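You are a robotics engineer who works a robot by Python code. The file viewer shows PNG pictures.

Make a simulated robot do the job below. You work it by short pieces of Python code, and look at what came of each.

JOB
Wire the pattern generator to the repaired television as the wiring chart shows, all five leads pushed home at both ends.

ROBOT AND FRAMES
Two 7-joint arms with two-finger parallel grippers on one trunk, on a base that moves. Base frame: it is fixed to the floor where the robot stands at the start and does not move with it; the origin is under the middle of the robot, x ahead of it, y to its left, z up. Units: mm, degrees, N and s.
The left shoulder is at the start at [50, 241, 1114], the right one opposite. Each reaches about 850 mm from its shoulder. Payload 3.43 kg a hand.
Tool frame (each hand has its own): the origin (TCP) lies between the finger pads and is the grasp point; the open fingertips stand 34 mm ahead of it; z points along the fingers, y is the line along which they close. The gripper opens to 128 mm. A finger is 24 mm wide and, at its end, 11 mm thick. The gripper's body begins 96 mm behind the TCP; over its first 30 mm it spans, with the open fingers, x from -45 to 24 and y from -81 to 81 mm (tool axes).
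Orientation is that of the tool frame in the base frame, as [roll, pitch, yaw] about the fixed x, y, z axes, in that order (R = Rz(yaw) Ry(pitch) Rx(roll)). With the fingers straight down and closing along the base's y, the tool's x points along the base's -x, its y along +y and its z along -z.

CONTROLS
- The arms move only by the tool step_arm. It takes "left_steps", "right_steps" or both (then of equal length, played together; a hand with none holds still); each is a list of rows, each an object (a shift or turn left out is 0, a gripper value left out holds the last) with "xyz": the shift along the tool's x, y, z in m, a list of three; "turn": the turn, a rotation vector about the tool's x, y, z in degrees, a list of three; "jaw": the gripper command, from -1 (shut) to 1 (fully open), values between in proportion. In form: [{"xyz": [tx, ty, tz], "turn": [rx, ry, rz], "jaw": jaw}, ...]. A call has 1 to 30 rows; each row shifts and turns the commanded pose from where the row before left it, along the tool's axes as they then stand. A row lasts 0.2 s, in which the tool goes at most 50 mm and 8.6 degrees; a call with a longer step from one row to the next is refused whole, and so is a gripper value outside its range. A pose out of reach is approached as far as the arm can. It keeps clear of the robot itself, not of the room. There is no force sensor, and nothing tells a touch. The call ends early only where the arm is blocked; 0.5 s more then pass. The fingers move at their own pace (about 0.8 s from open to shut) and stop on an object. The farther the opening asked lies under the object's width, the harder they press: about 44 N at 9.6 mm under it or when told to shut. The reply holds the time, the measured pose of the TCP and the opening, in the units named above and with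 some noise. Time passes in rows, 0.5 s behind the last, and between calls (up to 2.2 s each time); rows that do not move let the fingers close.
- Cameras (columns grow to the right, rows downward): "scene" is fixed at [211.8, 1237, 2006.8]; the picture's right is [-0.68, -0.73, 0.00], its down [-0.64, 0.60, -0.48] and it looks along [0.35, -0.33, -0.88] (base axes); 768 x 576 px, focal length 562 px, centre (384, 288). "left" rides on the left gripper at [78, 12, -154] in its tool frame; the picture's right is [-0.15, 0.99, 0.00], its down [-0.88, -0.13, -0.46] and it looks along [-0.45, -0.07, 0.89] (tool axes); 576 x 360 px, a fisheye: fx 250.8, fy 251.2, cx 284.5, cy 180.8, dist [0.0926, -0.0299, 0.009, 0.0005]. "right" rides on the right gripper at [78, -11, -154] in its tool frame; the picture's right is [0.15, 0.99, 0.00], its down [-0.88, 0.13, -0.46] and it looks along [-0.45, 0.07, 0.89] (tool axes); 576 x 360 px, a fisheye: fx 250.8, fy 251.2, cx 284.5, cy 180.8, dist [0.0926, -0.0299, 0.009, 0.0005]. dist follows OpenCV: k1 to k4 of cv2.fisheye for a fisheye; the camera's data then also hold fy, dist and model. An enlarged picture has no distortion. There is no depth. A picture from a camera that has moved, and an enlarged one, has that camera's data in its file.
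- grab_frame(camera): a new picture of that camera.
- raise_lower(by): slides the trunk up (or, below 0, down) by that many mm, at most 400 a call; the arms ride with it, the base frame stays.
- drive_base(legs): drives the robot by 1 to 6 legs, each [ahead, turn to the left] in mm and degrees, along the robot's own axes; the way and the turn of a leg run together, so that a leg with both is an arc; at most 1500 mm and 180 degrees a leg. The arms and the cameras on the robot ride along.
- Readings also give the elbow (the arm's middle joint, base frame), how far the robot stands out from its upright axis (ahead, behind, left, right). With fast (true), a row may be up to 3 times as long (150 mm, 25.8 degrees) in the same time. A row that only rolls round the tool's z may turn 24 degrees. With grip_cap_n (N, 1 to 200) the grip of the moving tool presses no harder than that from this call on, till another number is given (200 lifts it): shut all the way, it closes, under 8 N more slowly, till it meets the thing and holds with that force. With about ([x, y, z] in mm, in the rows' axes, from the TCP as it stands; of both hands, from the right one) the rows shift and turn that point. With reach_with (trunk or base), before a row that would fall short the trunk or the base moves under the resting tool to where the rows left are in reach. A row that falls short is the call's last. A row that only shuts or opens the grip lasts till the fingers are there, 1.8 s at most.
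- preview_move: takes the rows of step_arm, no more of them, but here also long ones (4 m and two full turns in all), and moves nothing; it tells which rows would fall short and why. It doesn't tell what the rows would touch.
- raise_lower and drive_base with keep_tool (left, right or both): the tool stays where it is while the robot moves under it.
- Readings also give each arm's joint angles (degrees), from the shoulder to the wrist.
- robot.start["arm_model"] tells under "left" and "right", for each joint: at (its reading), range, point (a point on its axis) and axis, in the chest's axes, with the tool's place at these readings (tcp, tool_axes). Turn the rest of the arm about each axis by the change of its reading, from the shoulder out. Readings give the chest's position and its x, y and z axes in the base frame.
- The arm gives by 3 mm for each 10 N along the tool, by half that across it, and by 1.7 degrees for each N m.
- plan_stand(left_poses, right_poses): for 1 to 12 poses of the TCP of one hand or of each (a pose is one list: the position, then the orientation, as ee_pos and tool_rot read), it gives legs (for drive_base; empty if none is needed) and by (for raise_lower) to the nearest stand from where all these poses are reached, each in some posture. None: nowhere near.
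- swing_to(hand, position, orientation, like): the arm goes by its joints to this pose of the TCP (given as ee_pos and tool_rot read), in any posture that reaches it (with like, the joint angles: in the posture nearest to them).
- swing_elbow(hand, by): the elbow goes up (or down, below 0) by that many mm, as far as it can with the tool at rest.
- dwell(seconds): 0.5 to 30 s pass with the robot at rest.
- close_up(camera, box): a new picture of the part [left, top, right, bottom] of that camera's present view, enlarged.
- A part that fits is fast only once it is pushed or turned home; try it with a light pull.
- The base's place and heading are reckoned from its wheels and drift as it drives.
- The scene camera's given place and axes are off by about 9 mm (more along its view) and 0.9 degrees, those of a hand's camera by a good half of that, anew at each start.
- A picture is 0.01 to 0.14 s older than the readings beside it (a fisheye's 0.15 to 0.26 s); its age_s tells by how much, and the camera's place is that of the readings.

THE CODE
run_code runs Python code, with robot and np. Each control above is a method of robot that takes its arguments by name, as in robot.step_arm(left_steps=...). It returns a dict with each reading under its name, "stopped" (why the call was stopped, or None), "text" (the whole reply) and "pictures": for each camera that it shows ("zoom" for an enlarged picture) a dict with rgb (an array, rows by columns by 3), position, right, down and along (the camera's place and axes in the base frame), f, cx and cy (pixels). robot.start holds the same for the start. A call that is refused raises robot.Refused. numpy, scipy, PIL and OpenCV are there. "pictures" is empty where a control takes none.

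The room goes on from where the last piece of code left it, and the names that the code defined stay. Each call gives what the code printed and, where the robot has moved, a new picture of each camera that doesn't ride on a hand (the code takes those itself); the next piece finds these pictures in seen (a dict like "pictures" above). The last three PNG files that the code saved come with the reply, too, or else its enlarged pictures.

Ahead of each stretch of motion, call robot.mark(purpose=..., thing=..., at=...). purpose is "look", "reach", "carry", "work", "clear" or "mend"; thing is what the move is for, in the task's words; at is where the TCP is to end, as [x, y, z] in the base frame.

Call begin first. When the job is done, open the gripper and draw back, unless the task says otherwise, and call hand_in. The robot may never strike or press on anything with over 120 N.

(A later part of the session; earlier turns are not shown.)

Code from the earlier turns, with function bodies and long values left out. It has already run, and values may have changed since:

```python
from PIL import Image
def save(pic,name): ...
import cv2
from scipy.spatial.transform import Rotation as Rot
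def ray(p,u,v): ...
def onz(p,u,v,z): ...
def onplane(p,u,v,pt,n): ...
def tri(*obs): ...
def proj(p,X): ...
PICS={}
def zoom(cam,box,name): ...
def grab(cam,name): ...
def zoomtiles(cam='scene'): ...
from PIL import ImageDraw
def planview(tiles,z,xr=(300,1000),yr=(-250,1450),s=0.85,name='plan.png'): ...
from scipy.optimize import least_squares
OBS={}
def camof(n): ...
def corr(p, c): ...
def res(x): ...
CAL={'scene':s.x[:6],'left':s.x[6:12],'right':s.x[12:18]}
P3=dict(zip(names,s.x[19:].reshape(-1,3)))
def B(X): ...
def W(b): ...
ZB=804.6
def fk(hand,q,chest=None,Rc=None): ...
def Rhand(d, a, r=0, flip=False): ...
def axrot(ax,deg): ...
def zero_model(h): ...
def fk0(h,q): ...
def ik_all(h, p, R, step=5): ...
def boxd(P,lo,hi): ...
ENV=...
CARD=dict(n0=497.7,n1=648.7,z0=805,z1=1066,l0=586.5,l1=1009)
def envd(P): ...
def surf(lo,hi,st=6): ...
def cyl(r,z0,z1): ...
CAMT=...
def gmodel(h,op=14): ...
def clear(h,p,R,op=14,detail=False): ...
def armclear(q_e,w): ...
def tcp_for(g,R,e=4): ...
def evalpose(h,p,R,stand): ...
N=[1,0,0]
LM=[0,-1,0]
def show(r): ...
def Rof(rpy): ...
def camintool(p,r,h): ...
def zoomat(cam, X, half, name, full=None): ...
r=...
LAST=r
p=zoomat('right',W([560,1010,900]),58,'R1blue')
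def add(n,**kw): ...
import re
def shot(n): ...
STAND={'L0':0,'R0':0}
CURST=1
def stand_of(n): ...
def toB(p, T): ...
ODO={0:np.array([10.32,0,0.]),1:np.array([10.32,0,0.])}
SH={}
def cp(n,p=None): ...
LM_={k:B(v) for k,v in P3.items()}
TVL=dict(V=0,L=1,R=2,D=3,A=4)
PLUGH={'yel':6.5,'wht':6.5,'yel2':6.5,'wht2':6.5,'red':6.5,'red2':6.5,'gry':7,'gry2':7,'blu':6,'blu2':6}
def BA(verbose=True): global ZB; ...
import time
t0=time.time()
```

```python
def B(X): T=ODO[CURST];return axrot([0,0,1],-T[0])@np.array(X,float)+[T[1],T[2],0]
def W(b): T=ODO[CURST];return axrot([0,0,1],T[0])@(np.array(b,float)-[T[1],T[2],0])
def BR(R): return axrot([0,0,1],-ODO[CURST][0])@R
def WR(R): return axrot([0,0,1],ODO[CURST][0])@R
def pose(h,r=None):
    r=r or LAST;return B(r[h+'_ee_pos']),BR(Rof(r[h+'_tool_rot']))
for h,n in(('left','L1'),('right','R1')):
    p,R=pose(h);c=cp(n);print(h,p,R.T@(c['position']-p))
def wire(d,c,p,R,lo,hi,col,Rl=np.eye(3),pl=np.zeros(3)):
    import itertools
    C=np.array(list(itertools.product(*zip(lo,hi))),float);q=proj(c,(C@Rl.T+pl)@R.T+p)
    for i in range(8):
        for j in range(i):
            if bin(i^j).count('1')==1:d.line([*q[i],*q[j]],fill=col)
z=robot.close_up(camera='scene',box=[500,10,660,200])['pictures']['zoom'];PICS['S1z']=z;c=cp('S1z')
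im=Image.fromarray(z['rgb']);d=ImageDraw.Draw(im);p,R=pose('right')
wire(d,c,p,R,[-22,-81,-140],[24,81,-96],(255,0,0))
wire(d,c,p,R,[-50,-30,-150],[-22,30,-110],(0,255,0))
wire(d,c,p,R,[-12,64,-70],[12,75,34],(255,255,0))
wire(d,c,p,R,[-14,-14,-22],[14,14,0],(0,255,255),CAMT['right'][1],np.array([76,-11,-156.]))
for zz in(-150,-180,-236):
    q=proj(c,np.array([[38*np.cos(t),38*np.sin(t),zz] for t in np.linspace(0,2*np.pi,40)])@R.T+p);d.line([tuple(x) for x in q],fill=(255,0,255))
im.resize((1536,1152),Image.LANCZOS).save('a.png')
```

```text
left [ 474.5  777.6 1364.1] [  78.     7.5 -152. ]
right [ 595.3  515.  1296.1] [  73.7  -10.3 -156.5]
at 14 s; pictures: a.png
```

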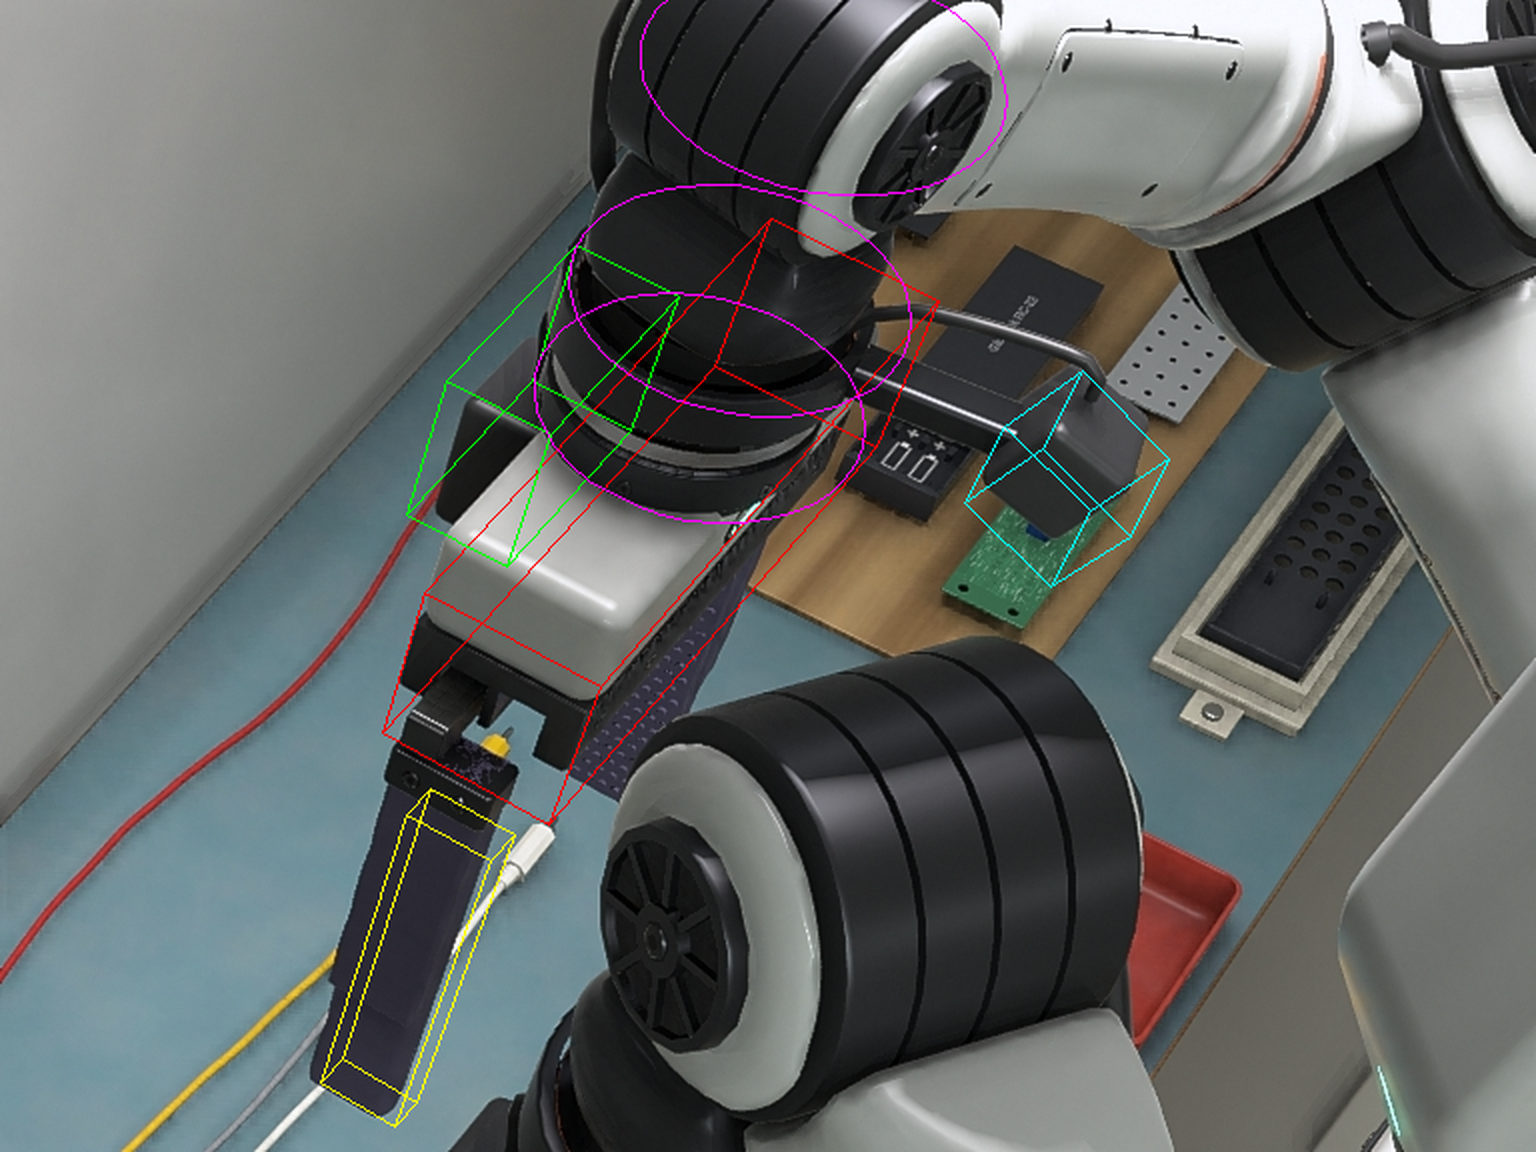

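```python
ENV.update({'tvbox':([800.6,455,865],[835,768,1073]),'gen':([761,897,805],[915,1156,917])})
CARD.update(l0=587.5,z1=1068,n1=649.5)
def sph(r,c):
    g=np.random.RandomState(0).randn(400,3);return g/np.linalg.norm(g,axis=1)[:,None]*r+c
CAMT={'left':(np.array([78,7.5,-152.]),CAMT['left'][1]),'right':(np.array([74,-10.3,-156.]),CAMT['right'][1])}
_G={}
def gmodel(h,op=14):
    if (h,op) in _G:return _G[h,op]
    f=[]
    for z in np.linspace(-96,34,27):
        t=11+(34-z)/130*12
        for s in(1,-1):
            for x in(-12,12): f+=[[x,s*op/2,z],[x,s*(op/2+t),z]]
    c,Rc=CAMT[h]
    cam=np.vstack([surf([-15,-15,-25],[15,15,1])@Rc.T+c,surf([35,c[1]-8,-190],[88,c[1]+8,-160])])
    _G[h,op]=dict(finger=np.array(f),body=np.vstack([surf([-23,-80,-140],[24,80,-96]),surf([-47,-28,-152],[-22,28,-105])]),neck=np.vstack([cyl(39,-140,-200),sph(52,[0,0,-236])]),cam=cam)
    return _G[h,op]
def stand():
    c=B(LAST['chest position']);Rc=BR(np.array(LAST['chest axes']).T);return c,Rc
def iks(h,p,R,step=5):
    c,Rc=stand();o=ik_all(h,Rc.T@(p-c),Rc.T@R,step);return [(x[1],Rc@x[2]+c,Rc@x[3]+c) for x in o]
def listik(h,p,R,neg=True,k=7):
    o=[x for x in iks(h,p,R) if (x[0][5]<0 or not neg)];o.sort(key=lambda x:-x[1][2])
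    for x in o[::max(1,len(o)//k)]: print('   ',np.round(x[0]),'elb',np.round(x[1]),'arm',round(armclear(x[1],x[2])))
from scipy.spatial.transform import Slerp
CMD={h:pose(h) for h in('left','right')}
def plan(h,wps,v=35,w=7.5,start=None,n=None,ease=True):
    # wps: [(p,R),...] in bench axes; returns the poses of the rows, corners rounded
    p0,R0=start or CMD[h];P=np.array([p0]+[x[0] for x in wps],float);Rs=Rot.from_matrix(np.array([R0]+[x[1] for x in wps]))
    cost=[max(np.linalg.norm(P[i+1]-P[i])/v,np.degrees((Rs[i].inv()*Rs[i+1]).magnitude())/w,1e-3) for i in range(len(P)-1)]
    s=np.r_[0,np.cumsum(cost)];N=n or max(1,int(np.ceil(s[-1]+(1.5 if ease and s[-1]>2 else 0))))
    u=np.arange(N+1)/N
    if ease and N>3:
        sp=np.minimum(1,np.minimum(np.arange(1,N+1),np.arange(N,0,-1))/2.5);u=np.r_[0,np.cumsum(sp)]/sp.sum()
    t=np.clip(u*s[-1],0,s[-1]);Pi=np.stack([np.interp(t,s,P[:,k]) for k in range(3)],1);Ri=Slerp(s,Rs)(t)
    if len(wps)>1 and N>3: Pi[1:-1]=0.25*Pi[:-2]+0.5*Pi[1:-1]+0.25*Pi[2:]
    return [(Pi[i],Ri[i].as_matrix()) for i in range(1,N+1)]
def rows(h,path,op=None,start=None):
    p,R=start or CMD[h];out=[]
    for i,(q,S) in enumerate(path):
        row={'xyz':[float(x) for x in R.T@(q-p)/1000],'turn':[float(x) for x in np.degrees(Rot.from_matrix(R.T@S).as_rotvec())]}
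        if op is not None and i==0: row['jaw']=float(op/64-1)
        out.append(row);p,R=q,S
    return out
def check(h,path,op=14):
    best=min((clear(h,p,R,op)[0]+(i,) for i,(p,R) in enumerate(path)));zmin=min(min((G@R.T+p)[:,2].min() for G in gmodel(h,op).values()) for p,R in path)
    return best,round(zmin-ZB,1)
def status(hs=('left','right')):
    for h in hs:
        p,R=pose(h);e=B(LAST[h+'_elbow'])
        print(h,'at',p,'cmd err',p-CMD[h][0],np.degrees(Rot.from_matrix(R@CMD[h][1].T).as_rotvec()),'open',LAST[h+'_opening'],'q',np.round(LAST[h+'_joint angles']),'elbow',np.round(e),'arm',round(armclear(e,p-236*R[:,2])))
    print('t',LAST['t'],'chest',B(LAST['chest position']))
def go(left=None,right=None,lop=None,rop=None,dry=False,quiet=False,**kw):
    global LAST
    paths={h:list(x) for h,x in(('left',left),('right',right)) if x};ops={'left':lop,'right':rop}
    N=max(len(x) for x in paths.values())
    for h in paths: paths[h]+=[paths[h][-1]]*(N-len(paths[h]))
    rw={h:rows(h,paths[h],ops[h]) for h in paths}
    if dry:
        for h in paths: print(h,N,'rows; clearance',check(h,paths[h],int(ops[h] or LAST[h+'_opening'])))
        print(robot.preview_move(**{h+'_steps':rw[h][:30] for h in rw})['text']);return
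    assert N<=30
    r=robot.step_arm(**{h+'_steps':rw[h] for h in rw},**kw);LAST=r
    if r['stopped']:
        print('STOPPED',r['text'])
        for h in paths: CMD[h]=pose(h)
    else:
        for h in paths: CMD[h]=paths[h][-1]
    extra=[k for k in r if k not in robot.start]
    if extra: print({k:r[k] for k in extra})
    if not quiet: status(list(paths))
    return r
def rpy(Rb): return [float(x) for x in Rot.from_matrix(WR(Rb)).as_euler('xyz',degrees=True)]
def mark(purpose,thing,p): robot.mark(purpose=purpose,thing=thing,at=[round(float(x),1) for x in W(p)])
def dirv(deg): return np.array([np.cos(np.radians(deg)),np.sin(np.radians(deg)),0])
A=18
for h,nm,g,R in [('right','pickY',[757,18,812],Rhand(LM,A)),('right','tvV',[767,710,898],Rhand(N,A,-70)),('right','tvV60',[767,710,898],Rhand(N,A,-62)),('right','tvL',[767,660,898],Rhand(N,A,-45)),('left','pick',[670,490,812],Rhand(dirv(75),A)),('left','wait',[640,490,1090],Rhand(dirv(75),A)),('left','over',[730,800,1040],Rhand(dirv(30),0)),('left','genV',[728,1122,858],Rhand(N,A))]:
    p=tcp_for(g,R,2.5);print(h,nm,p,clear(h,p,R));listik(h,p,R,k=5)
```

```text
right pickY [757.   27.7 842. ] [(77.1, 'body', 'pcb'), (80.0, 'body', 'wall'), (108.1, 'neck', 'wall')]
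    [ 102.   -2.  145.   66. -153.  -39.   62.] elb [ 572.  253. 1248.] arm 112
    [  90.  -12.  118.   66. -117.  -51.   46.] elb [ 574.  304. 1191.] arm 112
    [ 68.  48. -78.  66.  61. -86. 108.] elb [ 468.   40. 1120.] arm 112
    [ 61. -13.  64.  66. -69. -81.  44.] elb [ 539.  308. 1058.] arm 112
    [  42.   28.  -14.   66.   12. -104.   84.] elb [ 463.  118. 1007.] arm 80
    [  43.    9.   16.   66.  -22. -102.   65.] elb [485. 202. 987.] arm 59
right tvV [757.3 681.8 908.2] [(21.4, 'finger', 'tvbox'), (31.1, 'body', 'tvbox'), (33.1, 'cam', 'card')]
    [  95.   -6. -145.   73.  -77.  -31.  -85.] elb [ 574.  301. 1207.] arm 68
    [  82.    5. -120.   73. -101.  -13.  -86.] elb [ 571.  243. 1145.] arm 68
    [ 62.  11. -89.  73. 109. -10.  37.] elb [ 537.  218. 1054.] arm 68
    [ 45.   6. -62.  73.  80. -28.  42.] elb [491. 241. 986.] arm 58
    [ 32.  -5. -37.  73.  64. -45.  33.] elb [442. 298. 945.] arm 23
    [ 27. -13. -26.  73.  56. -53.  27.] elb [420. 335. 939.] arm 36
right tvV60 [757.3 683.5 912.1] [(19.8, 'cam', 'card'), (21.4, 'finger', 'tvbox'), (31.1, 'body', 'tvbox')]
    [ 101.  -10. -146.   75.  -75.  -24.  -84.] elb [ 569.  317. 1238.] arm 66
    [  88.    3. -123.   75.  -88.   -6.  -95.] elb [ 576.  254. 1176.] arm 66
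    [ 71.   9. -97.  75.  83. -13.  71.] elb [ 556.  225. 1096.] arm 66
    [ 53.   7. -70.  75.  70. -31.  59.] elb [ 517.  236. 1018.] arm 66
    [ 38.  -2. -45.  75.  57. -47.  46.] elb [467. 284. 963.] arm 36
    [ 30. -12. -30.  75.  47. -57.  36.] elb [435. 332. 948.] arm 37
right tvL [757.3 638.8 919.2] [(21.4, 'finger', 'tvbox'), (28.8, 'cam', 'card'), (31.1, 'body', 'tvbox')]
    [ 110.   -7. -145.   82.  -95.   -7.  -65.] elb [ 560.  307. 1290.] arm 65
    [  96.    6. -122.   82.   88.  -13.   90.] elb [ 575.  240. 1223.] arm 65
    [ 78.  12. -96.  82.  73. -33.  81.] elb [ 565.  210. 1133.] arm 65
    [ 58.   9. -69.  82.  59. -51.  69.] elb [ 532.  223. 1044.] arm 65
    [ 42.  -1. -45.  82.  44. -67.  55.] elb [486. 277. 980.] arm 52
    [ 33. -14. -27.  82.  30. -77.  41.] elb [445. 343. 958.] arm 46
left pick [667.5 480.6 842. ] [(57.9, 'body', 'tvbox'), (74.6, 'body', 'postR'), (87.3, 'body', 'panel')]
    [ 107.  -22. -143.   72.  124.  -60.  150.] elb [ 550.  611. 1268.] arm 84
    [  99.  -14. -129.   72.  106.  -71.  156.] elb [ 572.  649. 1232.] arm 59
    [  89.   -8. -115.   72.   89.  -83.  157.] elb [ 582.  678. 1185.] arm 31
    [ 78.  -4. -99.  72.  73. -95. 155.] elb [ 577.  695. 1130.] arm 8
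    [  66.   -4.  -84.   72.   56. -105.  150.] elb [ 560.  697. 1076.] arm 1
    [  55.   -7.  -69.   72.   37. -114.  141.] elb [ 531.  685. 1029.] arm 3
left wait [ 637.5  480.6 1120. ] [(87.6, 'finger', 'card'), (141.3, 'finger', 'tvbox'), (154.3, 'body', 'panel')]
    [ 153.  -22. -142.   78.  163.  -77.  125.] elb [ 419.  612. 1442.] arm 250
    [ 146.  -15. -132.   78.  150.  -81.  134.] elb [ 452.  643. 1436.] arm 248
    [ 138.  -10. -122.   78.  137.  -87.  142.] elb [ 486.  670. 1418.] arm 229
    [ 130.   -6. -111.   78.  126.  -94.  148.] elb [ 517.  689. 1390.] arm 205
    [ 121.   -3. -100.   78.  115. -102.  153.] elb [ 544.  701. 1355.] arm 178
    [ 112.   -2.  -89.   78.  104. -111.  157.] elb [ 564.  704. 1314.] arm 149
left over [ 730.   800.  1071.5] [(53.2, 'finger', 'tvbox'), (56.3, 'finger', 'card'), (63.7, 'body', 'panel')]
    [ 137.  -19.  144.   88. -140.  -68.   -5.] elb [ 489.  649. 1406.] arm 139
    [-42. 141.  36.  88. 127. -75.  58.] elb [ 464.  924. 1372.] arm 139
    [-48. 136.  47.  88. 119. -81.  62.] elb [ 468.  943. 1344.] arm 138
    [-56. 132.  60.  88. 112. -87.  65.] elb [ 474.  958. 1313.] arm 129
    [-66. 130.  75.  88. 105. -94.  67.] elb [ 481.  966. 1281.] arm 120
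    [  93.   50.  -74.   88.   91. -108.   69.] elb [ 497.  965. 1214.] arm 100
left genV [ 718.3 1122.   888. ] [(20.8, 'finger', 'gen'), (41.7, 'body', 'card'), (70.2, 'neck', 'card')]
    [ -58.  137.  -23.   66. -159.  -36.  -62.] elb [ 482.  956. 1302.] arm 69
    [ 105.   24.  128.   66. -104.  -55.  -85.] elb [ 553.  877. 1260.] arm 52
    [  89.   79. -106.   66.  101.  -57.  -14.] elb [ 366. 1043. 1192.] arm 73
    [ 28.  69. -18.  66.  72. -76. -15.] elb [ 360. 1029. 1103.] arm 69
    [ 27.  50.  13.  66.  44. -92. -25.] elb [ 391.  982. 1033.] arm 57
at 14 s; pictures: none, as the robot has not moved
```

```python
def rect(c,org,e1,e2,half,res=0.1,interp=cv2.INTER_CUBIC):
    # picture of camera c redrawn on the plane org + s*e1 (to the right) + t*e2 (upward)
    nx,ny=int(2*half[0]/res),int(2*half[1]/res)
    s,t=np.meshgrid((np.arange(nx)-nx/2)*res,-(np.arange(ny)-ny/2)*res)
    X=np.array(org,float)+s.reshape(-1,1)*np.array(e1,float)+t.reshape(-1,1)*np.array(e2,float)
    q=proj(c,X).reshape(ny,nx,2).astype(np.float32)
    return cv2.remap(c['rgb'],q[...,0],q[...,1],interp)
def grid(img,half,res,step=10,org=(0,0),sg=(1,1)):
    im=Image.fromarray(img);d=ImageDraw.Draw(im,'RGBA');w,h=im.size
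    for v in np.arange(np.ceil((org[0]-half[0])/step)*step,org[0]+half[0],step):
        x=w/2+sg[0]*(v-org[0])/res;d.line([x,0,x,h],fill=(255,0,255,70));d.text((x+2,2),f'{v:.0f}',fill=(255,255,255))
    for v in np.arange(np.ceil((org[1]-half[1])/step)*step,org[1]+half[1],step):
        y=h/2-sg[1]*(v-org[1])/res;d.line([0,y,w,y],fill=(255,0,255,70));d.text((2,y+1),f'{v:.0f}',fill=(255,255,255))
    return im
def top(n,c0,half=(45,30),res=0.1,step=10):
    # plan view: up = +n, left = +l
    return grid(rect(cp(n),c0,[0,-1,0],[1,0,0],half,res),half,res,step,(c0[1],c0[0]),(-1,1))
top('R1ends',[752,30,ZB+6.5]).save('a.png')
Rg=Rhand(LM,A);g=np.array([757,18,ZB+6.5]);pg=tcp_for(g,Rg,2.5)
path=plan('right',[(np.array([700,170,1110]),Rhand(dirv(-70),14)),(pg-50*Rg[:,2],Rg)])
go(right=path,rop=30,dry=True)
```

```text
right 21 rows; clearance ((80.0, 'body', 'wall', 20), np.float64(48.0))
every row is in reach
at 14 s; pictures: scene, a.png
```

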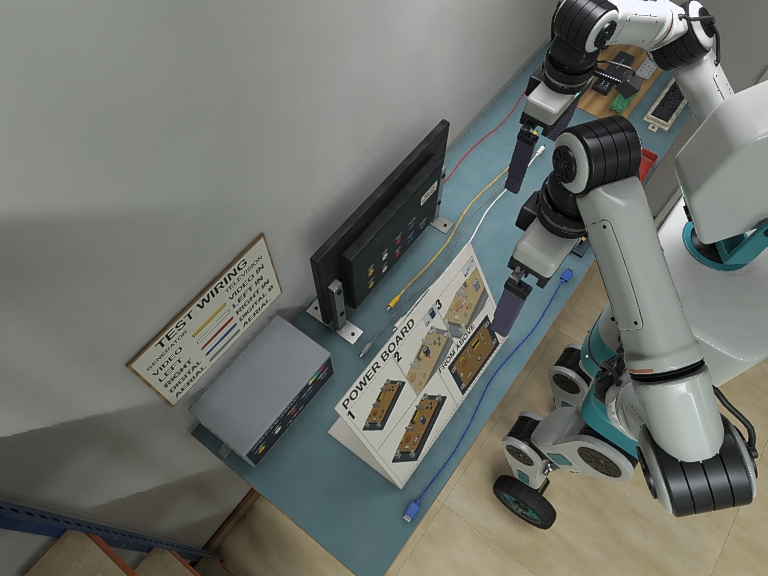

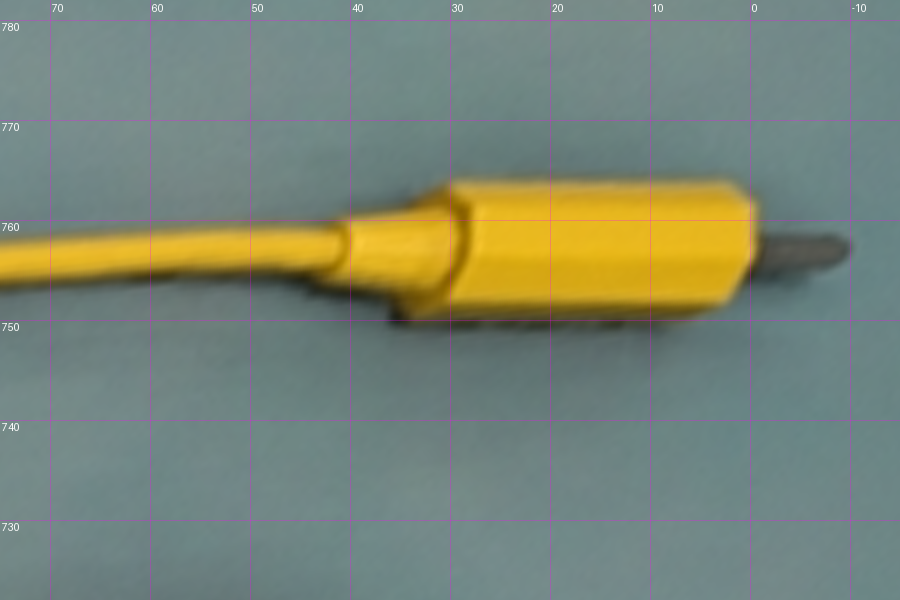

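```python
SHOT=[1]
def look(h,X,half=48,tag='a',sv=True):
    # full picture plus an enlargement round bench point X; returns the name of the enlargement
    L=h[0].upper();t=LAST['t']
    if globals().get('_lt')!=t: SHOT[0]+=1;globals()['_lt']=t
    n=f'{L}{SHOT[0]}'
    if h!='scene':
        if n not in PICS: PICS[n]=robot.grab_frame(camera=h)['pictures'][h];STAND[n]=CURST
        f=cp(n)
    else: f=cp('S0')
    u,v=proj(f,X);H,Wd=f['rgb'].shape[:2];hx=half*(4/3 if h=='scene' else 1)
    u=np.clip(u,hx,Wd-hx);v=np.clip(v,half,H-half)
    PICS[n+tag]=robot.close_up(camera=h,box=[int(round(b)) for b in(u-hx,v-half,u+hx,v+half)])['pictures']['zoom']
    POSES[n]={k:pose(k) for k in('left','right')}
    if sv: save(PICS[n+tag],f'{n+tag}.png')
    return n+tag
POSES={}
g=np.array([757,20,ZB+6.5]);pg=tcp_for(g,Rg,2.5)
mark('reach','yellow lead, right plug',pg)
path=plan('right',[(np.array([700,170,1110]),Rhand(dirv(-70),14)),(pg-45*Rg[:,2],Rg)])
go(right=path,rop=30)
n=look('right',g,48);print(n);top(n,[757,20,ZB+6.5]).save('a.png')
```

```text
{"right joints allow a turn about the tool's z of": [50.0, -280.0]}
right at [755.7  43.3 884.4] cmd err [-1.3 -0.4 -0.6] [-0.2  0.1 -0.3] open 29.8 q [  98.   46. -122.   71.   87.  -74.  115.] elbow [ 485.   45. 1220.] arm 113
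t 18.3 chest [ 220.7  505.7 1196.9]
R2a
at 18 s; pictures: scene, R2a.png, a.png
```

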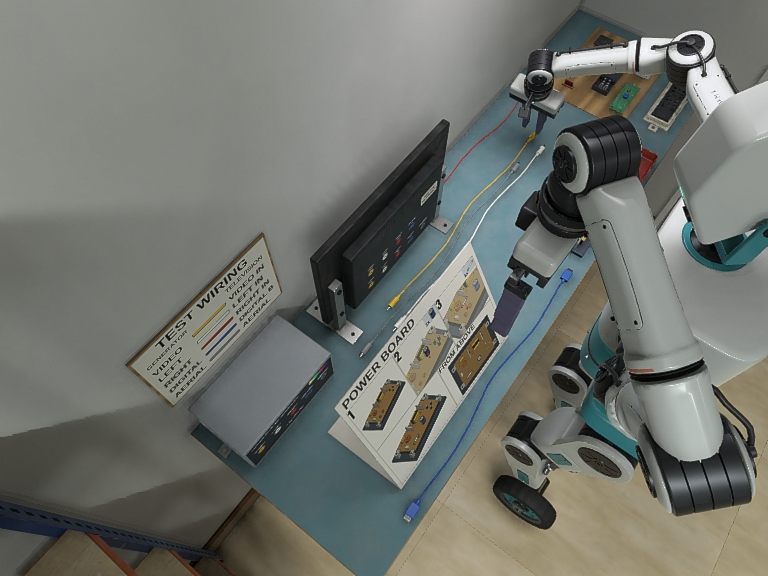

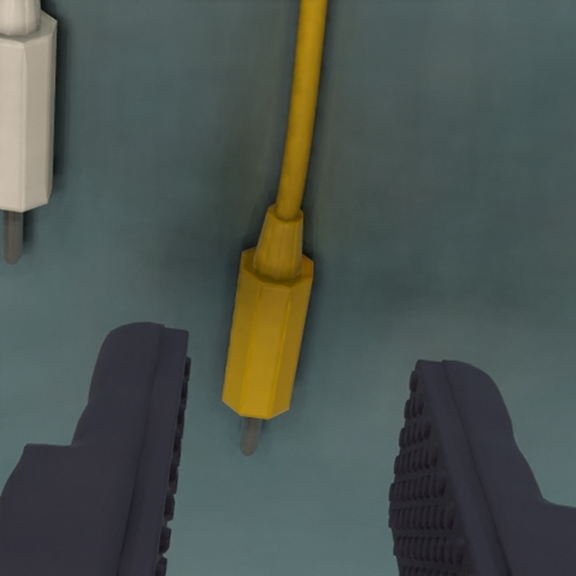

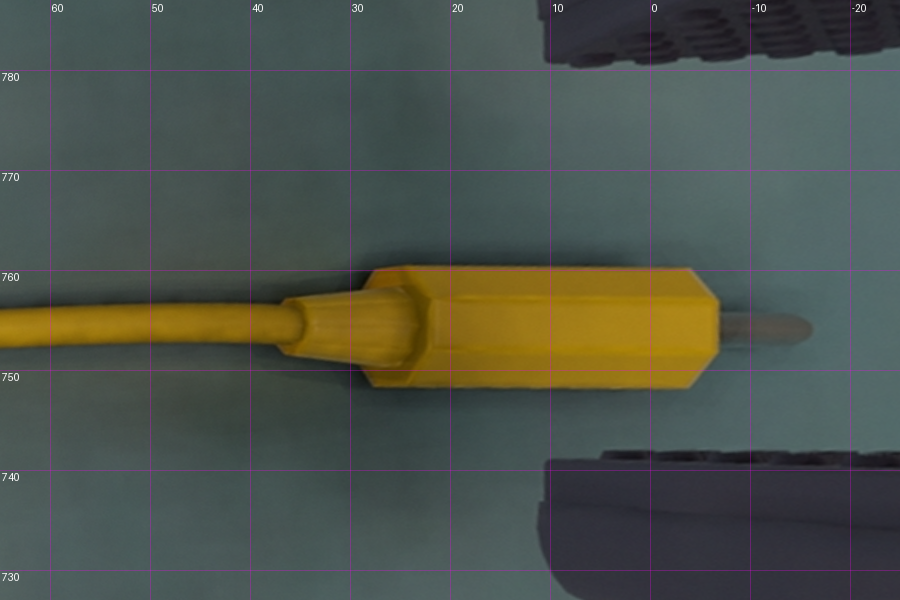

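```python
save(PICS['R2'],'R2.png')
look('right',[545,110,843],75,'b');look('right',[730,130,812],60,'c')
for k in('bolt1','bolt2','bolt3','bolt4','gry','wht','yel','red','blu'): print(k,proj(cp('R2'),LM_[k]),proj(cp('R2b'),LM_[k]),proj(cp('R2c'),LM_[k]))
```

```text
bolt1 [ -30.3 -140.8] [-3332.5 -3411.7] [-12655.2 -12472.3]
bolt2 [  68.3 -193.6] [ -929.4 -2054.7] [-4727.3 -7995.7]
bolt3 [ 28.  102.7] [189.7 484.9] [-1035.5   382.5]
bolt4 [102.  103.5] [365.2 508.6] [-456.7  460.8]
gry [281.3 -10.1] [609.5 358.1] [349.5 -35.8]
wht [241.2 102.9] [562.8 522.2] [195.3 505.6]
yel [284.2 141.1] [613.5 568.3] [362.5 657.7]
red [316.4 280.6] [651.9 732.6] [ 489.3 1199.9]
blu [ -20.3 -217. ] [3719.  4660.3] [10607.5 14157.3]
at 18 s; pictures: R2.png, R2b.png, R2c.png
```

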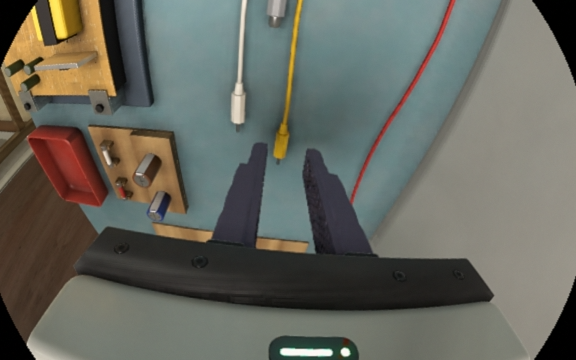

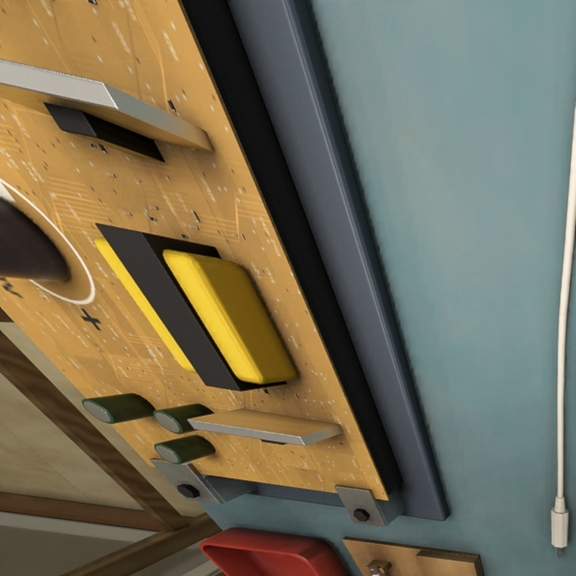

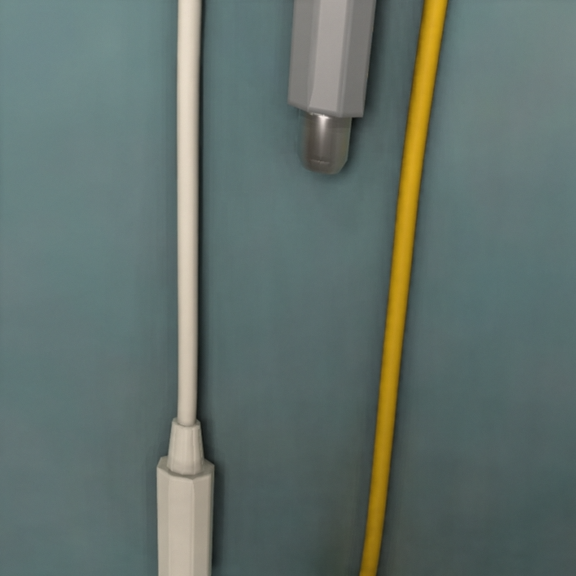

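```python
add('R2a',yel=(267,330),yelT=(247,456),whtT=(12,263));add('R2b',bolt3=(187,491),bolt4=(360,515),wht=(560,528))
add('R1ends',yelT=(182,348),whtT=(224,283),gryT=(403,341));add('L1ends',yelT=(269,419),whtT=(278,375),gryT=(391,379));add('R2c',gryT=(324,168,))
OBS['gryT']=[o+(3.0,) for o in OBS['gryT']]
OBS['cPR']=[o for o in OBS['cPR'] if o[0]!='L0prop']
PLUGH.update(yel=6.1,wht=6.1,yel2=6.1,wht2=6.1,red=6.1,red2=6.1,yelT=6.1,whtT=6.1)
NOM={'left':(np.array([77.7,11.7,-153.7]),np.array([[-.147,-.8803,-.4511],[.9891,-.1304,-.0678],[0,-.4562,.8899]])),'right':(np.array([78,-11.4,-153.8]),np.array([[.147,-.8803,-.4511],[.9891,.1314,.0668],[0,-.4562,.8899]]))}
def ct(n):
    # the camera of picture n in its own tool frame
    h=camof(n);q=dict(PICS[n]);q['position']=NOM[h][0];q['right'],q['down'],q['along']=NOM[h][1].T;return corr(q,CAL[h])
FING=[('R2a',29.8,(188,330),(417,360))]
def BA(verbose=True):
    global ZB
    names=[k for k in OBS if len(OBS[k])>1];shots=sorted({shot(o[0]) for k in names for o in OBS[k] if o[0][0]!='S'});sts=sorted(ODO)
    for k in names:
        if k not in LM_: LM_[k]=tri(*[(cp(o[0]),o[1],o[2]) for o in OBS[k]])[0]
    bypic={}
    for i,k in enumerate(names):
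        for o in OBS[k]: bypic.setdefault(o[0],[]).append((i,o[1],o[2],o[3] if len(o)>3 else 1.0))
    bypic={n:np.array(v) for n,v in bypic.items()}
    x0=np.r_[CAL['scene'],CAL['left'],CAL['right'],ZB,np.concatenate([ODO[s] for s in sts]),np.concatenate([SH.get(s,np.zeros(6)) for s in shots]),np.concatenate([LM_[k] for k in names])]
    def unpack(x):
        CAL['scene'],CAL['left'],CAL['right']=x[:6].copy(),x[6:12].copy(),x[12:18].copy();i=19
        for s in sts: ODO[s]=x[i:i+3].copy();i+=3
        for s in shots: SH[s]=x[i:i+6].copy();i+=6
        return x[i:].reshape(-1,3)
    ix={k:i for i,k in enumerate(names)};cache={}
    def cpc(n):
        c=camof(n);key=(CAL[c].tobytes(),SH.get(shot(n),np.zeros(1)).tobytes(),ODO[0 if c=='scene' else stand_of(n)].tobytes())
        if (n,key) not in cache: cache[n,key]=cp(n)
        return cache[n,key]
    def res(x,split=False):
        X=unpack(x);r=[];d={}
        for n,a in bypic.items():
            e=(np.atleast_2d(proj(cpc(n),X[a[:,0].astype(int)]))-a[:,1:3])/a[:,3:4];r.append(e.ravel());d[n]=e
        for n,op,a,b in FING:
            e=(proj(ct(n),[[12,-op/2-.8,34],[12,op/2+.8,34]]).mean(0)-(np.array(a)+b)/2)/[3,8];r.append(e);d['F'+n]=e
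        if split:return d
        r.append([(X[ix[k],2]-x[18]-hh)/0.7 for k,hh in PLUGH.items() if k in ix])
        z0=X[ix['tvV'],2]
        for k,i in TVL.items():
            r.append((X[ix['tv'+k]]-[800.6,710.3-50*i,z0])/0.05)
            if k!='A': r.append((X[ix['tv'+k+'o']]-[800.6,710.3-50*i,z0+55])/0.05)
            if k!='V': r.append((X[ix['g'+k]]-X[ix['gV']]-(X[ix['gA']]-X[ix['gV']])*i/4)/0.05)
        r.append([(X[ix['gA'],2]-X[ix['gV'],2])/0.05])
        r+=[x[:6]/[5,5,8,.55,.55,.55],x[6:12]/[3,3,4,.35,.35,.35],x[12:18]/[3,3,4,.35,.35,.35]]
        r+=[SH[s]/[.7,.7,.7,.08,.08,.08] for s in shots]
        return np.concatenate(r)
    s=least_squares(res,x0,loss='soft_l1',f_scale=2,x_scale='jac',max_nfev=40);X=unpack(s.x);ZB=s.x[18]
    for k,v in zip(names,X):LM_[k]=v.copy()
    if verbose:
        with np.printoptions(precision=2):
            print('CAL',CAL,'ODO',ODO,'ZB',ZB);print('SH',SH)
            print({n:round(float(np.abs(e).max()),1) for n,e in res(s.x,True).items() if np.abs(e).max()>1.5 or n[0]=='F'})
            print({k:LM_[k] for k in('tvV','gV','gA','cTR','cTL','yel','yelT')})
def recal():
    old={h:(W(CMD[h][0]),WR(CMD[h][1])) for h in CMD};BA()
    for h in CMD: CMD[h]=(B(old[h][0]),BR(old[h][1]))
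print(proj(ct('R2a'),[[12,-15.7,34],[12,15.7,34]]))
recal()
print(ct('R2a')['position'],proj(ct('R2a'),[[12,-15.7,34],[12,15.7,34]]))
```

```text
[[160.2 296.6]
 [386.2 326.4]]
CAL {'scene': array([-0.78,  5.15, 13.2 , -0.34,  0.67, -0.33]), 'left': array([-7.28, -3.48,  2.06,  0.19, -0.41,  0.38]), 'right': array([-2.06,  2.32,  1.32,  0.19,  0.33,  0.92])} ODO {0: array([10.1 ,  2.4 ,  3.57]), 1: array([9.85, 0.36, 1.56])} ZB 802.6594442661847
SH {'L0': array([-0.1 ,  0.19,  0.03, -0.04, -0.05,  0.03]), 'L1': array([-0.15, -0.37,  0.03,  0.05,  0.03, -0.01]), 'R0': array([ 0.11, -0.21,  0.12,  0.07, -0.  , -0.06]), 'R1': array([ 0.55,  0.34, -0.48, -0.06,  0.03,  0.15]), 'R2': array([ 0.26,  0.26,  0.41, -0.01,  0.03, -0.02])}
{'R1ends': 2.5, 'L1ends': 2.7, 'S0card': 2.1, 'L0card': 1.5, 'R0card': 1.8, 'R1tv': 2.4, 'L0prop': 1.8, 'FR2a': 0.9}
{'tvV': array([800.6 , 710.3 , 894.38]), 'gV': array([ 761.04, 1121.47,  854.41]), 'gA': array([760.67, 929.3 , 854.41]), 'cTR': array([ 649.39,  588.51, 1063.15]), 'cTL': array([ 648.5 , 1008.34, 1065.66]), 'yel': array([756.74,  17.91, 808.43]), 'yelT': array([756.67,  -9.85, 809.09])}
[  75.1  -13.  -153.7] [[185.7 326.2]
 [414.  355.1]]
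at 18 s; pictures: none, as the robot has not moved
```

```python
def crop(n,u,v,h=20,k=12):
    M=np.array([[1/k,0,u-h],[0,1/k,v-h]],float)
    im=Image.fromarray(cv2.warpAffine(PICS[n]['rgb'],M,(2*h*k,2*h*k),flags=cv2.INTER_CUBIC|cv2.WARP_INVERSE_MAP));d=ImageDraw.Draw(im,'RGBA')
    st=5 if h<=25 else 10 if h<=60 else 20
    for a in range(int(np.ceil((u-h)/st)*st),int(u+h),st): x=(a-u+h)*k;d.line([x,0,x,2*h*k],fill=(255,0,255,60));d.text((x+2,2),str(a),fill=(255,255,255))
    for a in range(int(np.ceil((v-h)/st)*st),int(v+h),st): y=(a-v+h)*k;d.line([0,y,2*h*k,y],fill=(255,0,255,60));d.text((2,y+1),str(a),fill=(255,255,255))
    return im
def side(ims,name='a.png'):
    Wd=sum(i.size[0] for i in ims);H=max(i.size[1] for i in ims);o=Image.new('RGB',(Wd,H));x=0
    for i in ims:o.paste(i,(x,0));x+=i.size[0]
    o.save(name)
side([crop('R1',202,143),crop('R1',368,165)],'a.png')
PICS['L2f']=robot.close_up(camera='left',box=[180,135,260,215])['pictures']['zoom'];PICS['L2g']=robot.close_up(camera='left',box=[345,110,425,190])['pictures']['zoom']
side([Image.fromarray(PICS[k]['rgb']) for k in('L2f','L2g')],'b.png')
print(proj(ct('R1'),[[12,-64.85,34],[12,64.85,34]]))
print(proj(ct('L2f'),[[12,-64.85,34],[-12,-64.85,34]]),proj(ct('L2g'),[[12,64.85,34],[-12,64.85,34]]))
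```

```text
[[205.8 136.1]
 [364.9 156.1]]
[[257.5 217.2]
 [312.1 392.2]] [[192.7 247.6]
 [190.9 421. ]]
at 18 s; pictures: a.png, b.png
```

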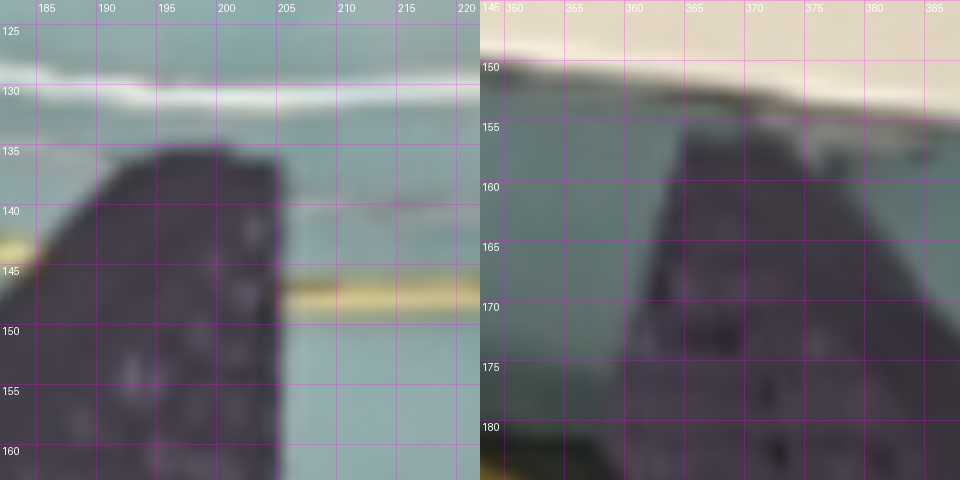

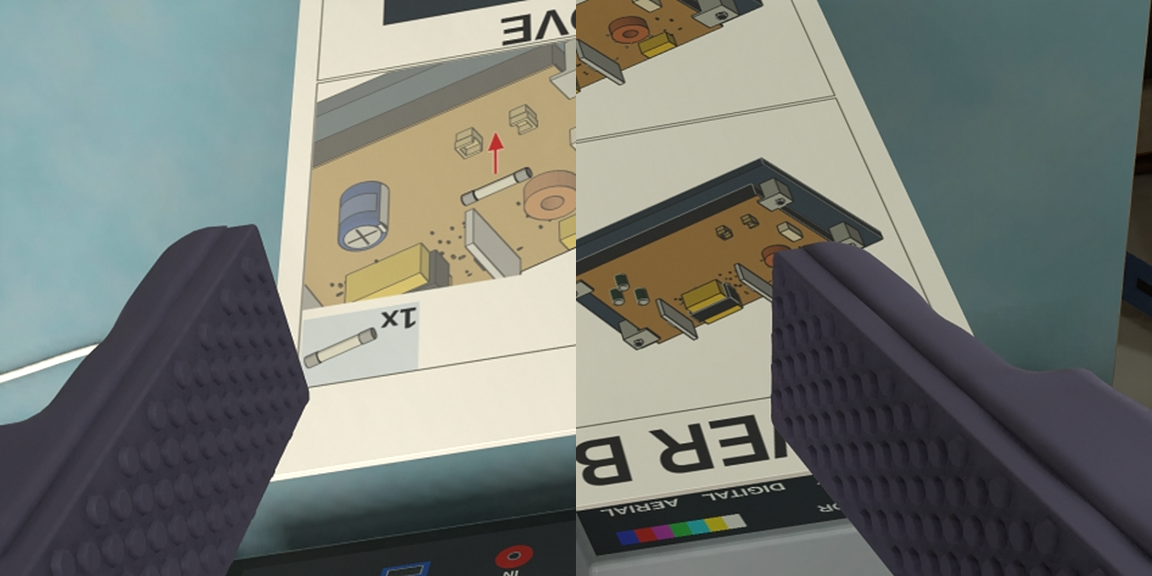

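```python
src=None
FPT=[('R1',[12,-64.85,34],(205.7,136.3),.4),('R1',[12,64.85,34],(365,156),.4),('R2a',[12,-15.7,34],(188,330),3),('R2a',[12,15.7,34],(417,360),3),
('L2f',[12,-64.85,34],(255,225),2.5),('L2f',[-12,-64.85,34],(309,398),2.5),('L2g',[12,64.85,34],(199,248),2.5),('L2g',[-12,64.85,34],(196,417),2.5)]
def BA(verbose=True):
    global ZB
    names=[k for k in OBS if len(OBS[k])>1];shots=sorted({shot(o[0]) for k in names for o in OBS[k] if o[0][0]!='S'});sts=sorted(ODO)
    for k in names:
        if k not in LM_: LM_[k]=tri(*[(cp(o[0]),o[1],o[2]) for o in OBS[k]])[0]
    bypic={}
    for i,k in enumerate(names):
        for o in OBS[k]: bypic.setdefault(o[0],[]).append((i,o[1],o[2],o[3] if len(o)>3 else 1.0))
    bypic={n:np.array(v) for n,v in bypic.items()}
    x0=np.r_[CAL['scene'],CAL['left'],CAL['right'],ZB,np.concatenate([ODO[s] for s in sts]),np.concatenate([SH.get(s,np.zeros(6)) for s in shots]),np.concatenate([LM_[k] for k in names])]
    def unpack(x):
        CAL['scene'],CAL['left'],CAL['right']=x[:6].copy(),x[6:12].copy(),x[12:18].copy();i=19
        for s in sts: ODO[s]=x[i:i+3].copy();i+=3
        for s in shots: SH[s]=x[i:i+6].copy();i+=6
        return x[i:].reshape(-1,3)
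    ix={k:i for i,k in enumerate(names)};cache={}
    def cpc(n,f=cp):
        c=camof(n);key=(f,CAL[c].tobytes(),SH.get(shot(n),np.zeros(1)).tobytes(),ODO[0 if c=='scene' else stand_of(n)].tobytes())
        if (n,key) not in cache: cache[n,key]=f(n)
        return cache[n,key]
    def res(x,split=False):
        X=unpack(x);r=[];d={}
        for n,a in bypic.items():
            e=(np.atleast_2d(proj(cpc(n),X[a[:,0].astype(int)]))-a[:,1:3])/a[:,3:4];r.append(e.ravel());d[n]=e
        for i,(n,P,uv,sg) in enumerate(FPT):
            e=(proj(cpc(n,ct),P)-uv)/sg;r.append(e);d[f'F{i}']=e
        if split:return d
        r.append([(X[ix[k],2]-x[18]-hh)/0.7 for k,hh in PLUGH.items() if k in ix])
        z0=X[ix['tvV'],2]
        for k,i in TVL.items():
            r.append((X[ix['tv'+k]]-[800.6,710.3-50*i,z0])/0.05)
            if k!='A': r.append((X[ix['tv'+k+'o']]-[800.6,710.3-50*i,z0+55])/0.05)
            if k!='V': r.append((X[ix['g'+k]]-X[ix['gV']]-(X[ix['gA']]-X[ix['gV']])*i/4)/0.05)
        r.append([(X[ix['gA'],2]-X[ix['gV'],2])/0.05])
        r+=[x[:6]/[5,5,8,.55,.55,.55],x[6:12]/[3,3,4,.35,.35,.35],x[12:18]/[3,3,4,.35,.35,.35]]
        r+=[SH[s]/[.7,.7,.7,.08,.08,.08] for s in shots]
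        return np.concatenate(r)
    s=least_squares(res,x0,loss='soft_l1',f_scale=2,x_scale='jac',max_nfev=40);X=unpack(s.x);ZB=s.x[18]
    for k,v in zip(names,X):LM_[k]=v.copy()
    if verbose:
        with np.printoptions(precision=2):
            print('CAL',CAL,'ODO',ODO,'ZB',ZB)
            print({n:round(float(np.abs(e).max()),1) for n,e in res(s.x,True).items() if np.abs(e).max()>1.5})
            print({k:LM_[k] for k in('tvV','gV','gA','cTR','cTL')})
recal();status()
print(ct('R2a')['position'],ct('L2f')['position'])
top('R2a',[757,20,ZB+6.1]).save('a.png')
c=cp('R2a');p,R=pose('right');print('tcp by camera',c['position']-R@ct('R2a')['position'],'reading',p,'cmd',CMD['right'][0])
```

```text
CAL {'scene': array([-1.57,  4.38, 15.03, -0.3 ,  0.68, -0.18]), 'left': array([-7.27, -4.26,  3.58,  0.1 , -0.45,  0.54]), 'right': array([-1.98,  1.8 ,  1.88,  0.13,  0.27,  1.04])} ODO {0: array([9.98, 2.08, 3.24]), 1: array([9.73, 0.89, 0.45])} ZB 801.9249164576443
{'R1ends': 2.5, 'L1ends': 2.8, 'S0card': 2.1, 'L0card': 1.5, 'R0card': 1.7, 'R1tv': 2.3, 'L0prop': 1.9, 'F7': 2.1}
{'tvV': array([800.6 , 710.29, 893.81]), 'gV': array([ 761.14, 1121.37,  853.91]), 'gA': array([760.75, 929.25, 853.91]), 'cTR': array([ 649.21,  588.51, 1062.42]), 'cTL': array([ 648.35, 1008.26, 1064.96])}
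left at [ 475.7  780.4 1364.1] cmd err [-0.  0.  0.] [0. 0. 0.] open 128.1 q [  11.  144.   34.   93.  -24.  115. -148.] elbow [ 251.  918. 1457.] arm 382
right at [762.   48.  884.4] cmd err [-1.3 -0.4 -0.6] [-0.2  0.1 -0.3] open 29.8 q [  98.   46. -122.   71.   87.  -74.  115.] elbow [ 491.   48. 1220.] arm 107
t 18.3 chest [ 223.9  506.8 1196.9]
[  75.3  -13.  -153. ] [  80.9    4.8 -148.6]
tcp by camera [759.8  46.2 884.5] reading [762.   48.  884.4] cmd [763.3  48.4 885. ]
at 18 s; pictures: a.png
```

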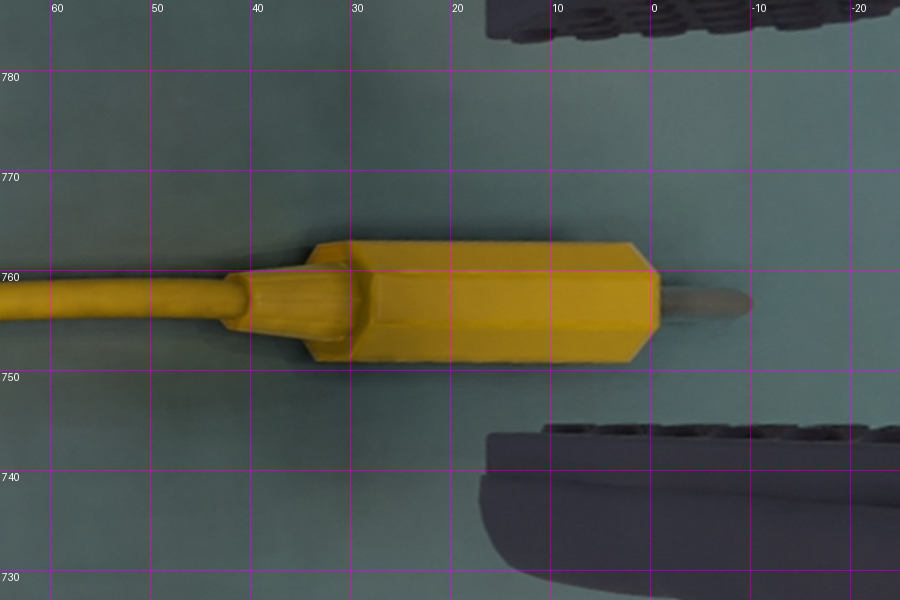

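```python
ENV.update({'tvbox':([800.6,455,861],[835,768,1070]),'gen':([761,897,802],[915,1156,913]),'panel':([830,392,822],[862,832,1115]),'pcb':([478,38,802],[615,303,877])})
CARD.update(z0=802,z1=1065)
def camtcp(n):
    h=camof(n);c=cp(n);t=ct(n)
    R=np.stack([c['right'],c['down'],c['along']],1)@np.stack([t['right'],t['down'],t['along']],1).T
    return c['position']-R@t['position'],R
def rel(h,n,p,R):
    # command that brings the TCP, as seen from picture n, to p,R
    pc,Rc=camtcp(n);return CMD[h][0]+(p-pc),R@Rc.T@CMD[h][1]
def shut(h,op=0,**kw):
    global LAST
    LAST=robot.step_arm(**{h+'_steps':[{'jaw':float(op/64-1)}]},**kw);status([h])
Rg=Rhand(LM,A);g=np.array([757,21,ZB+6]);pg=tcp_for(g,Rg,1.5)
tgt=rel('right','R2a',pg,Rg);print(tgt[0],pg)
mark('reach','yellow lead, right plug',pg)
go(right=plan('right',[tgt],v=14))
shut('right')
n=look('right',g,40);print(n,camtcp(n)[0])
```

```text
[760.6  33.1 839.4] [757.   31.  838.8]
{"right joints allow a turn about the tool's z of": [60.0, -280.0]}
right at [759.2  31.9 840.2] cmd err [-1.4 -1.2  0.8] [-0.4  0.2 -0.2] open 29.8 q [  92.   45. -122.   66.   86.  -69.  114.] elbow [ 496.   52. 1195.] arm 110
t 19.6 chest [ 224.5  506.8 1200.7]
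right at [758.4  31.8 840.4] cmd err [-2.2 -1.4  1. ] [-0.4  0.1 -0.2] open 10.5 q [  92.   46. -122.   67.   86.  -69.  114.] elbow [ 496.   52. 1198.] arm 111
t 20.4 chest [ 224.5  506.8 1200.7]
R3a [758.6  31.  838.1]
at 20 s; pictures: scene, R3a.png
```

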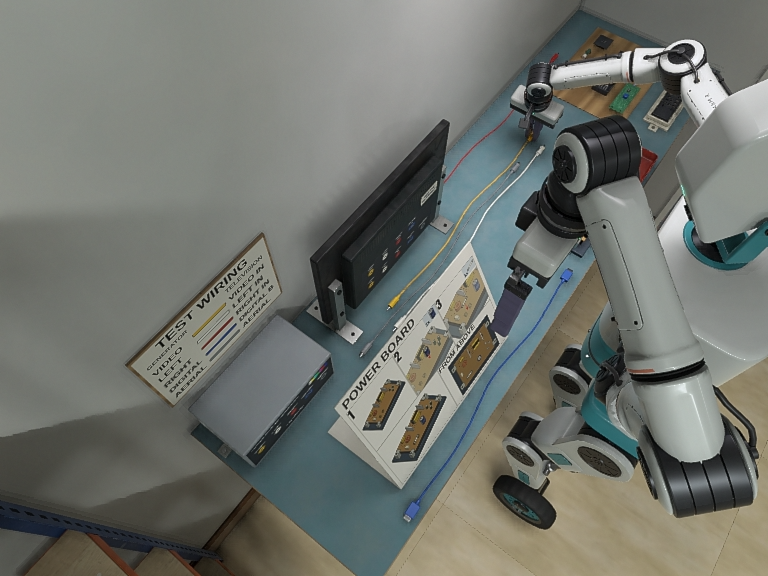

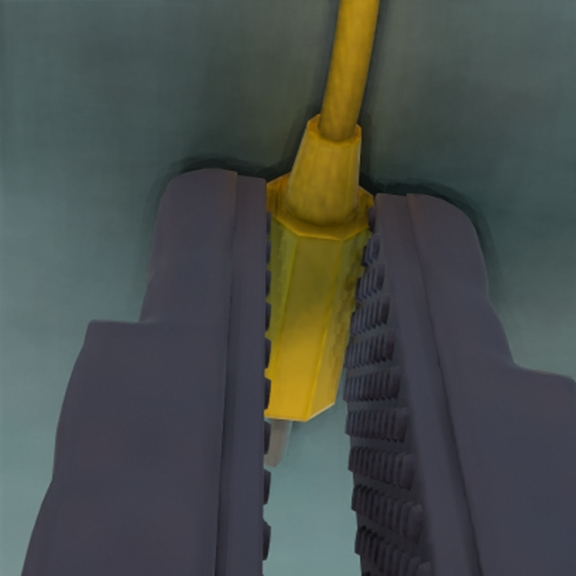

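```python
def fkb(h,q):
    c,Rc=stand();t,R,P=fk0(h,q);return Rc@t+c,Rc@R,P@Rc.T+c
q0=np.array(LAST['left_joint angles'])
def swingsim(h,q0,q1):
    T=np.array([fkb(h,q0+(q1-q0)*u)[0] for u in np.linspace(0,1,31)]);a,b=T[0],T[-1];e=(b-a)/np.linalg.norm(b-a)
    s=np.clip((T-a)@e,0,np.linalg.norm(b-a));return np.linalg.norm(T-a-s[:,None]*e,axis=1).max(),T[:,2].min()-min(a[2],b[2]),T
for g,Rw in(([600,560,1230],Rhand(dirv(72),A)),([640,640,1230],Rhand(dirv(72),A)),([660,640,1260],Rhand(dirv(60),35)),([700,700,1260],Rhand(dirv(45),45))):
    print(g)
    o=[x for x in iks('left',np.array(g,float),Rw) if x[0][5]<0];o.sort(key=lambda x:swingsim('left',q0,x[0])[0])
    for x in o[:3]: d=swingsim('left',q0,x[0]);print('  ',np.round(x[0]),np.round(x[1]),round(d[0]),round(d[1]))
for g,Rw in(([522,110,1320],Rhand(dirv(-110),A)),([522,110,1320],Rhand(dirv(-110),A,-30)),([522,110,1320],Rhand(dirv(-110),35,-20)),([680,60,1130],Rhand(dirv(-90),A))):
    print('right',g);listik('right',np.array(g,float),Rw,k=4)
```

```text
[600, 560, 1230]
   [ 168.   -8. -140.   88.  162.  -86.  116.] [ 355.  689. 1496.] 383 -12
   [ 166.   -6. -137.   88.  158.  -87.  119.] [ 367.  701. 1495.] 385 -8
   [ 164.   -3. -133.   88.  155.  -88.  123.] [ 379.  713. 1493.] 387 -6
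[640, 640, 1230]
   [ 164.    3. -144.   90.  151.  -85.  112.] [ 379.  749. 1495.] 364 -19
   [ 162.    6. -141.   90.  148.  -87.  115.] [ 389.  763. 1491.] 368 -16
   [ 160.    8. -137.   90.  144.  -89.  118.] [ 400.  776. 1486.] 371 -12
[660, 640, 1260]
   [ 169.   -7. -146.   90.  145.  -83.  102.] [ 351.  696. 1499.] 344 -29
   [ 167.   -4. -143.   90.  141.  -85.  105.] [ 361.  710. 1498.] 349 -25
   [ 165.   -2. -139.   90.  137.  -88.  107.] [ 373.  724. 1496.] 353 -21
[700, 700, 1260]
   [ 169.    5. -145.  103.  122.  -73.   99.] [ 352.  761. 1502.] 287 -21
   [ 167.    8. -141.  103.  118.  -76.  101.] [ 364.  776. 1498.] 292 -17
   [ 165.   11. -138.  103.  115.  -80.  103.] [ 376.  791. 1493.] 297 -13
right [522, 110, 1320]
    [   3.  146.   21.   93.  134. -113.  124.] elb [ 270.   96. 1462.] arm 322
right [522, 110, 1320]
    [ 25. 145.  16. 115. 124. -92. 137.] elb [ 176.   95. 1443.] arm 428
    [ 23. 141.  20. 115. 121. -96. 140.] elb [ 187.   78. 1435.] arm 428
    [  21.  138.   24.  115.  119. -100.  142.] elb [ 199.   63. 1426.] arm 428
    [  18.  134.   29.  115.  117. -103.  144.] elb [ 212.   49. 1417.] arm 428
    [  15.  130.   34.  115.  115. -107.  146.] elb [ 227.   36. 1407.] arm 428
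    [  11.  127.   40.  115.  113. -111.  147.] elb [ 242.   25. 1397.] arm 428
right [522, 110, 1320]
    [   6.  145.   30.  110.  117. -111.  143.] elb [ 257.   96. 1461.] arm 363
right [680, 60, 1130]
    [ 144.  -14.  139.   91. -161.  -59.   53.] elb [ 463.  323. 1437.] arm 189
    [-28. 138.  23.  91. 115. -84. 109.] elb [ 392.   61. 1401.] arm 189
    [ 140.   53. -134.   91.  101.  -98.  114.] elb [ 401.   22. 1343.] arm 189
    [ 124.   59. -109.   91.   91. -109.  115.] elb [ 414.    6. 1295.] arm 189
    [  82.  -19.   49.   91.  -88. -111.   19.] elb [ 569.  344. 1172.] arm 189
at 20 s; pictures: none, as the robot has not moved
```

```python
def swing(h,p,R,like):
    global LAST
    LAST=robot.swing_to(hand=h,position=[float(x) for x in W(p)],orientation=rpy(R),like=[float(x) for x in like])
    if LAST['stopped']: print(LAST['text'])
    CMD[h]=(np.array(p,float),R);status([h])
pw=np.array([630,590,1230.]);Rw=Rhand(dirv(72),A)
o=[x for x in iks('left',pw,Rw) if x[0][5]<0];x=min(o,key=lambda x:abs(x[0][2]+130));print(np.round(x[0]),x[1])
mark('reach','yellow lead, left plug',pw)
try: swing('left',pw,Rw,x[0])
except robot.Refused as e: print('refused',e)
```

```text
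[ 156.    5. -128.   86.  143.  -92.  125.] [ 418.9  753.7 1478. ]
refused it found no way there; nothing moved
at 20 s; pictures: scene
```

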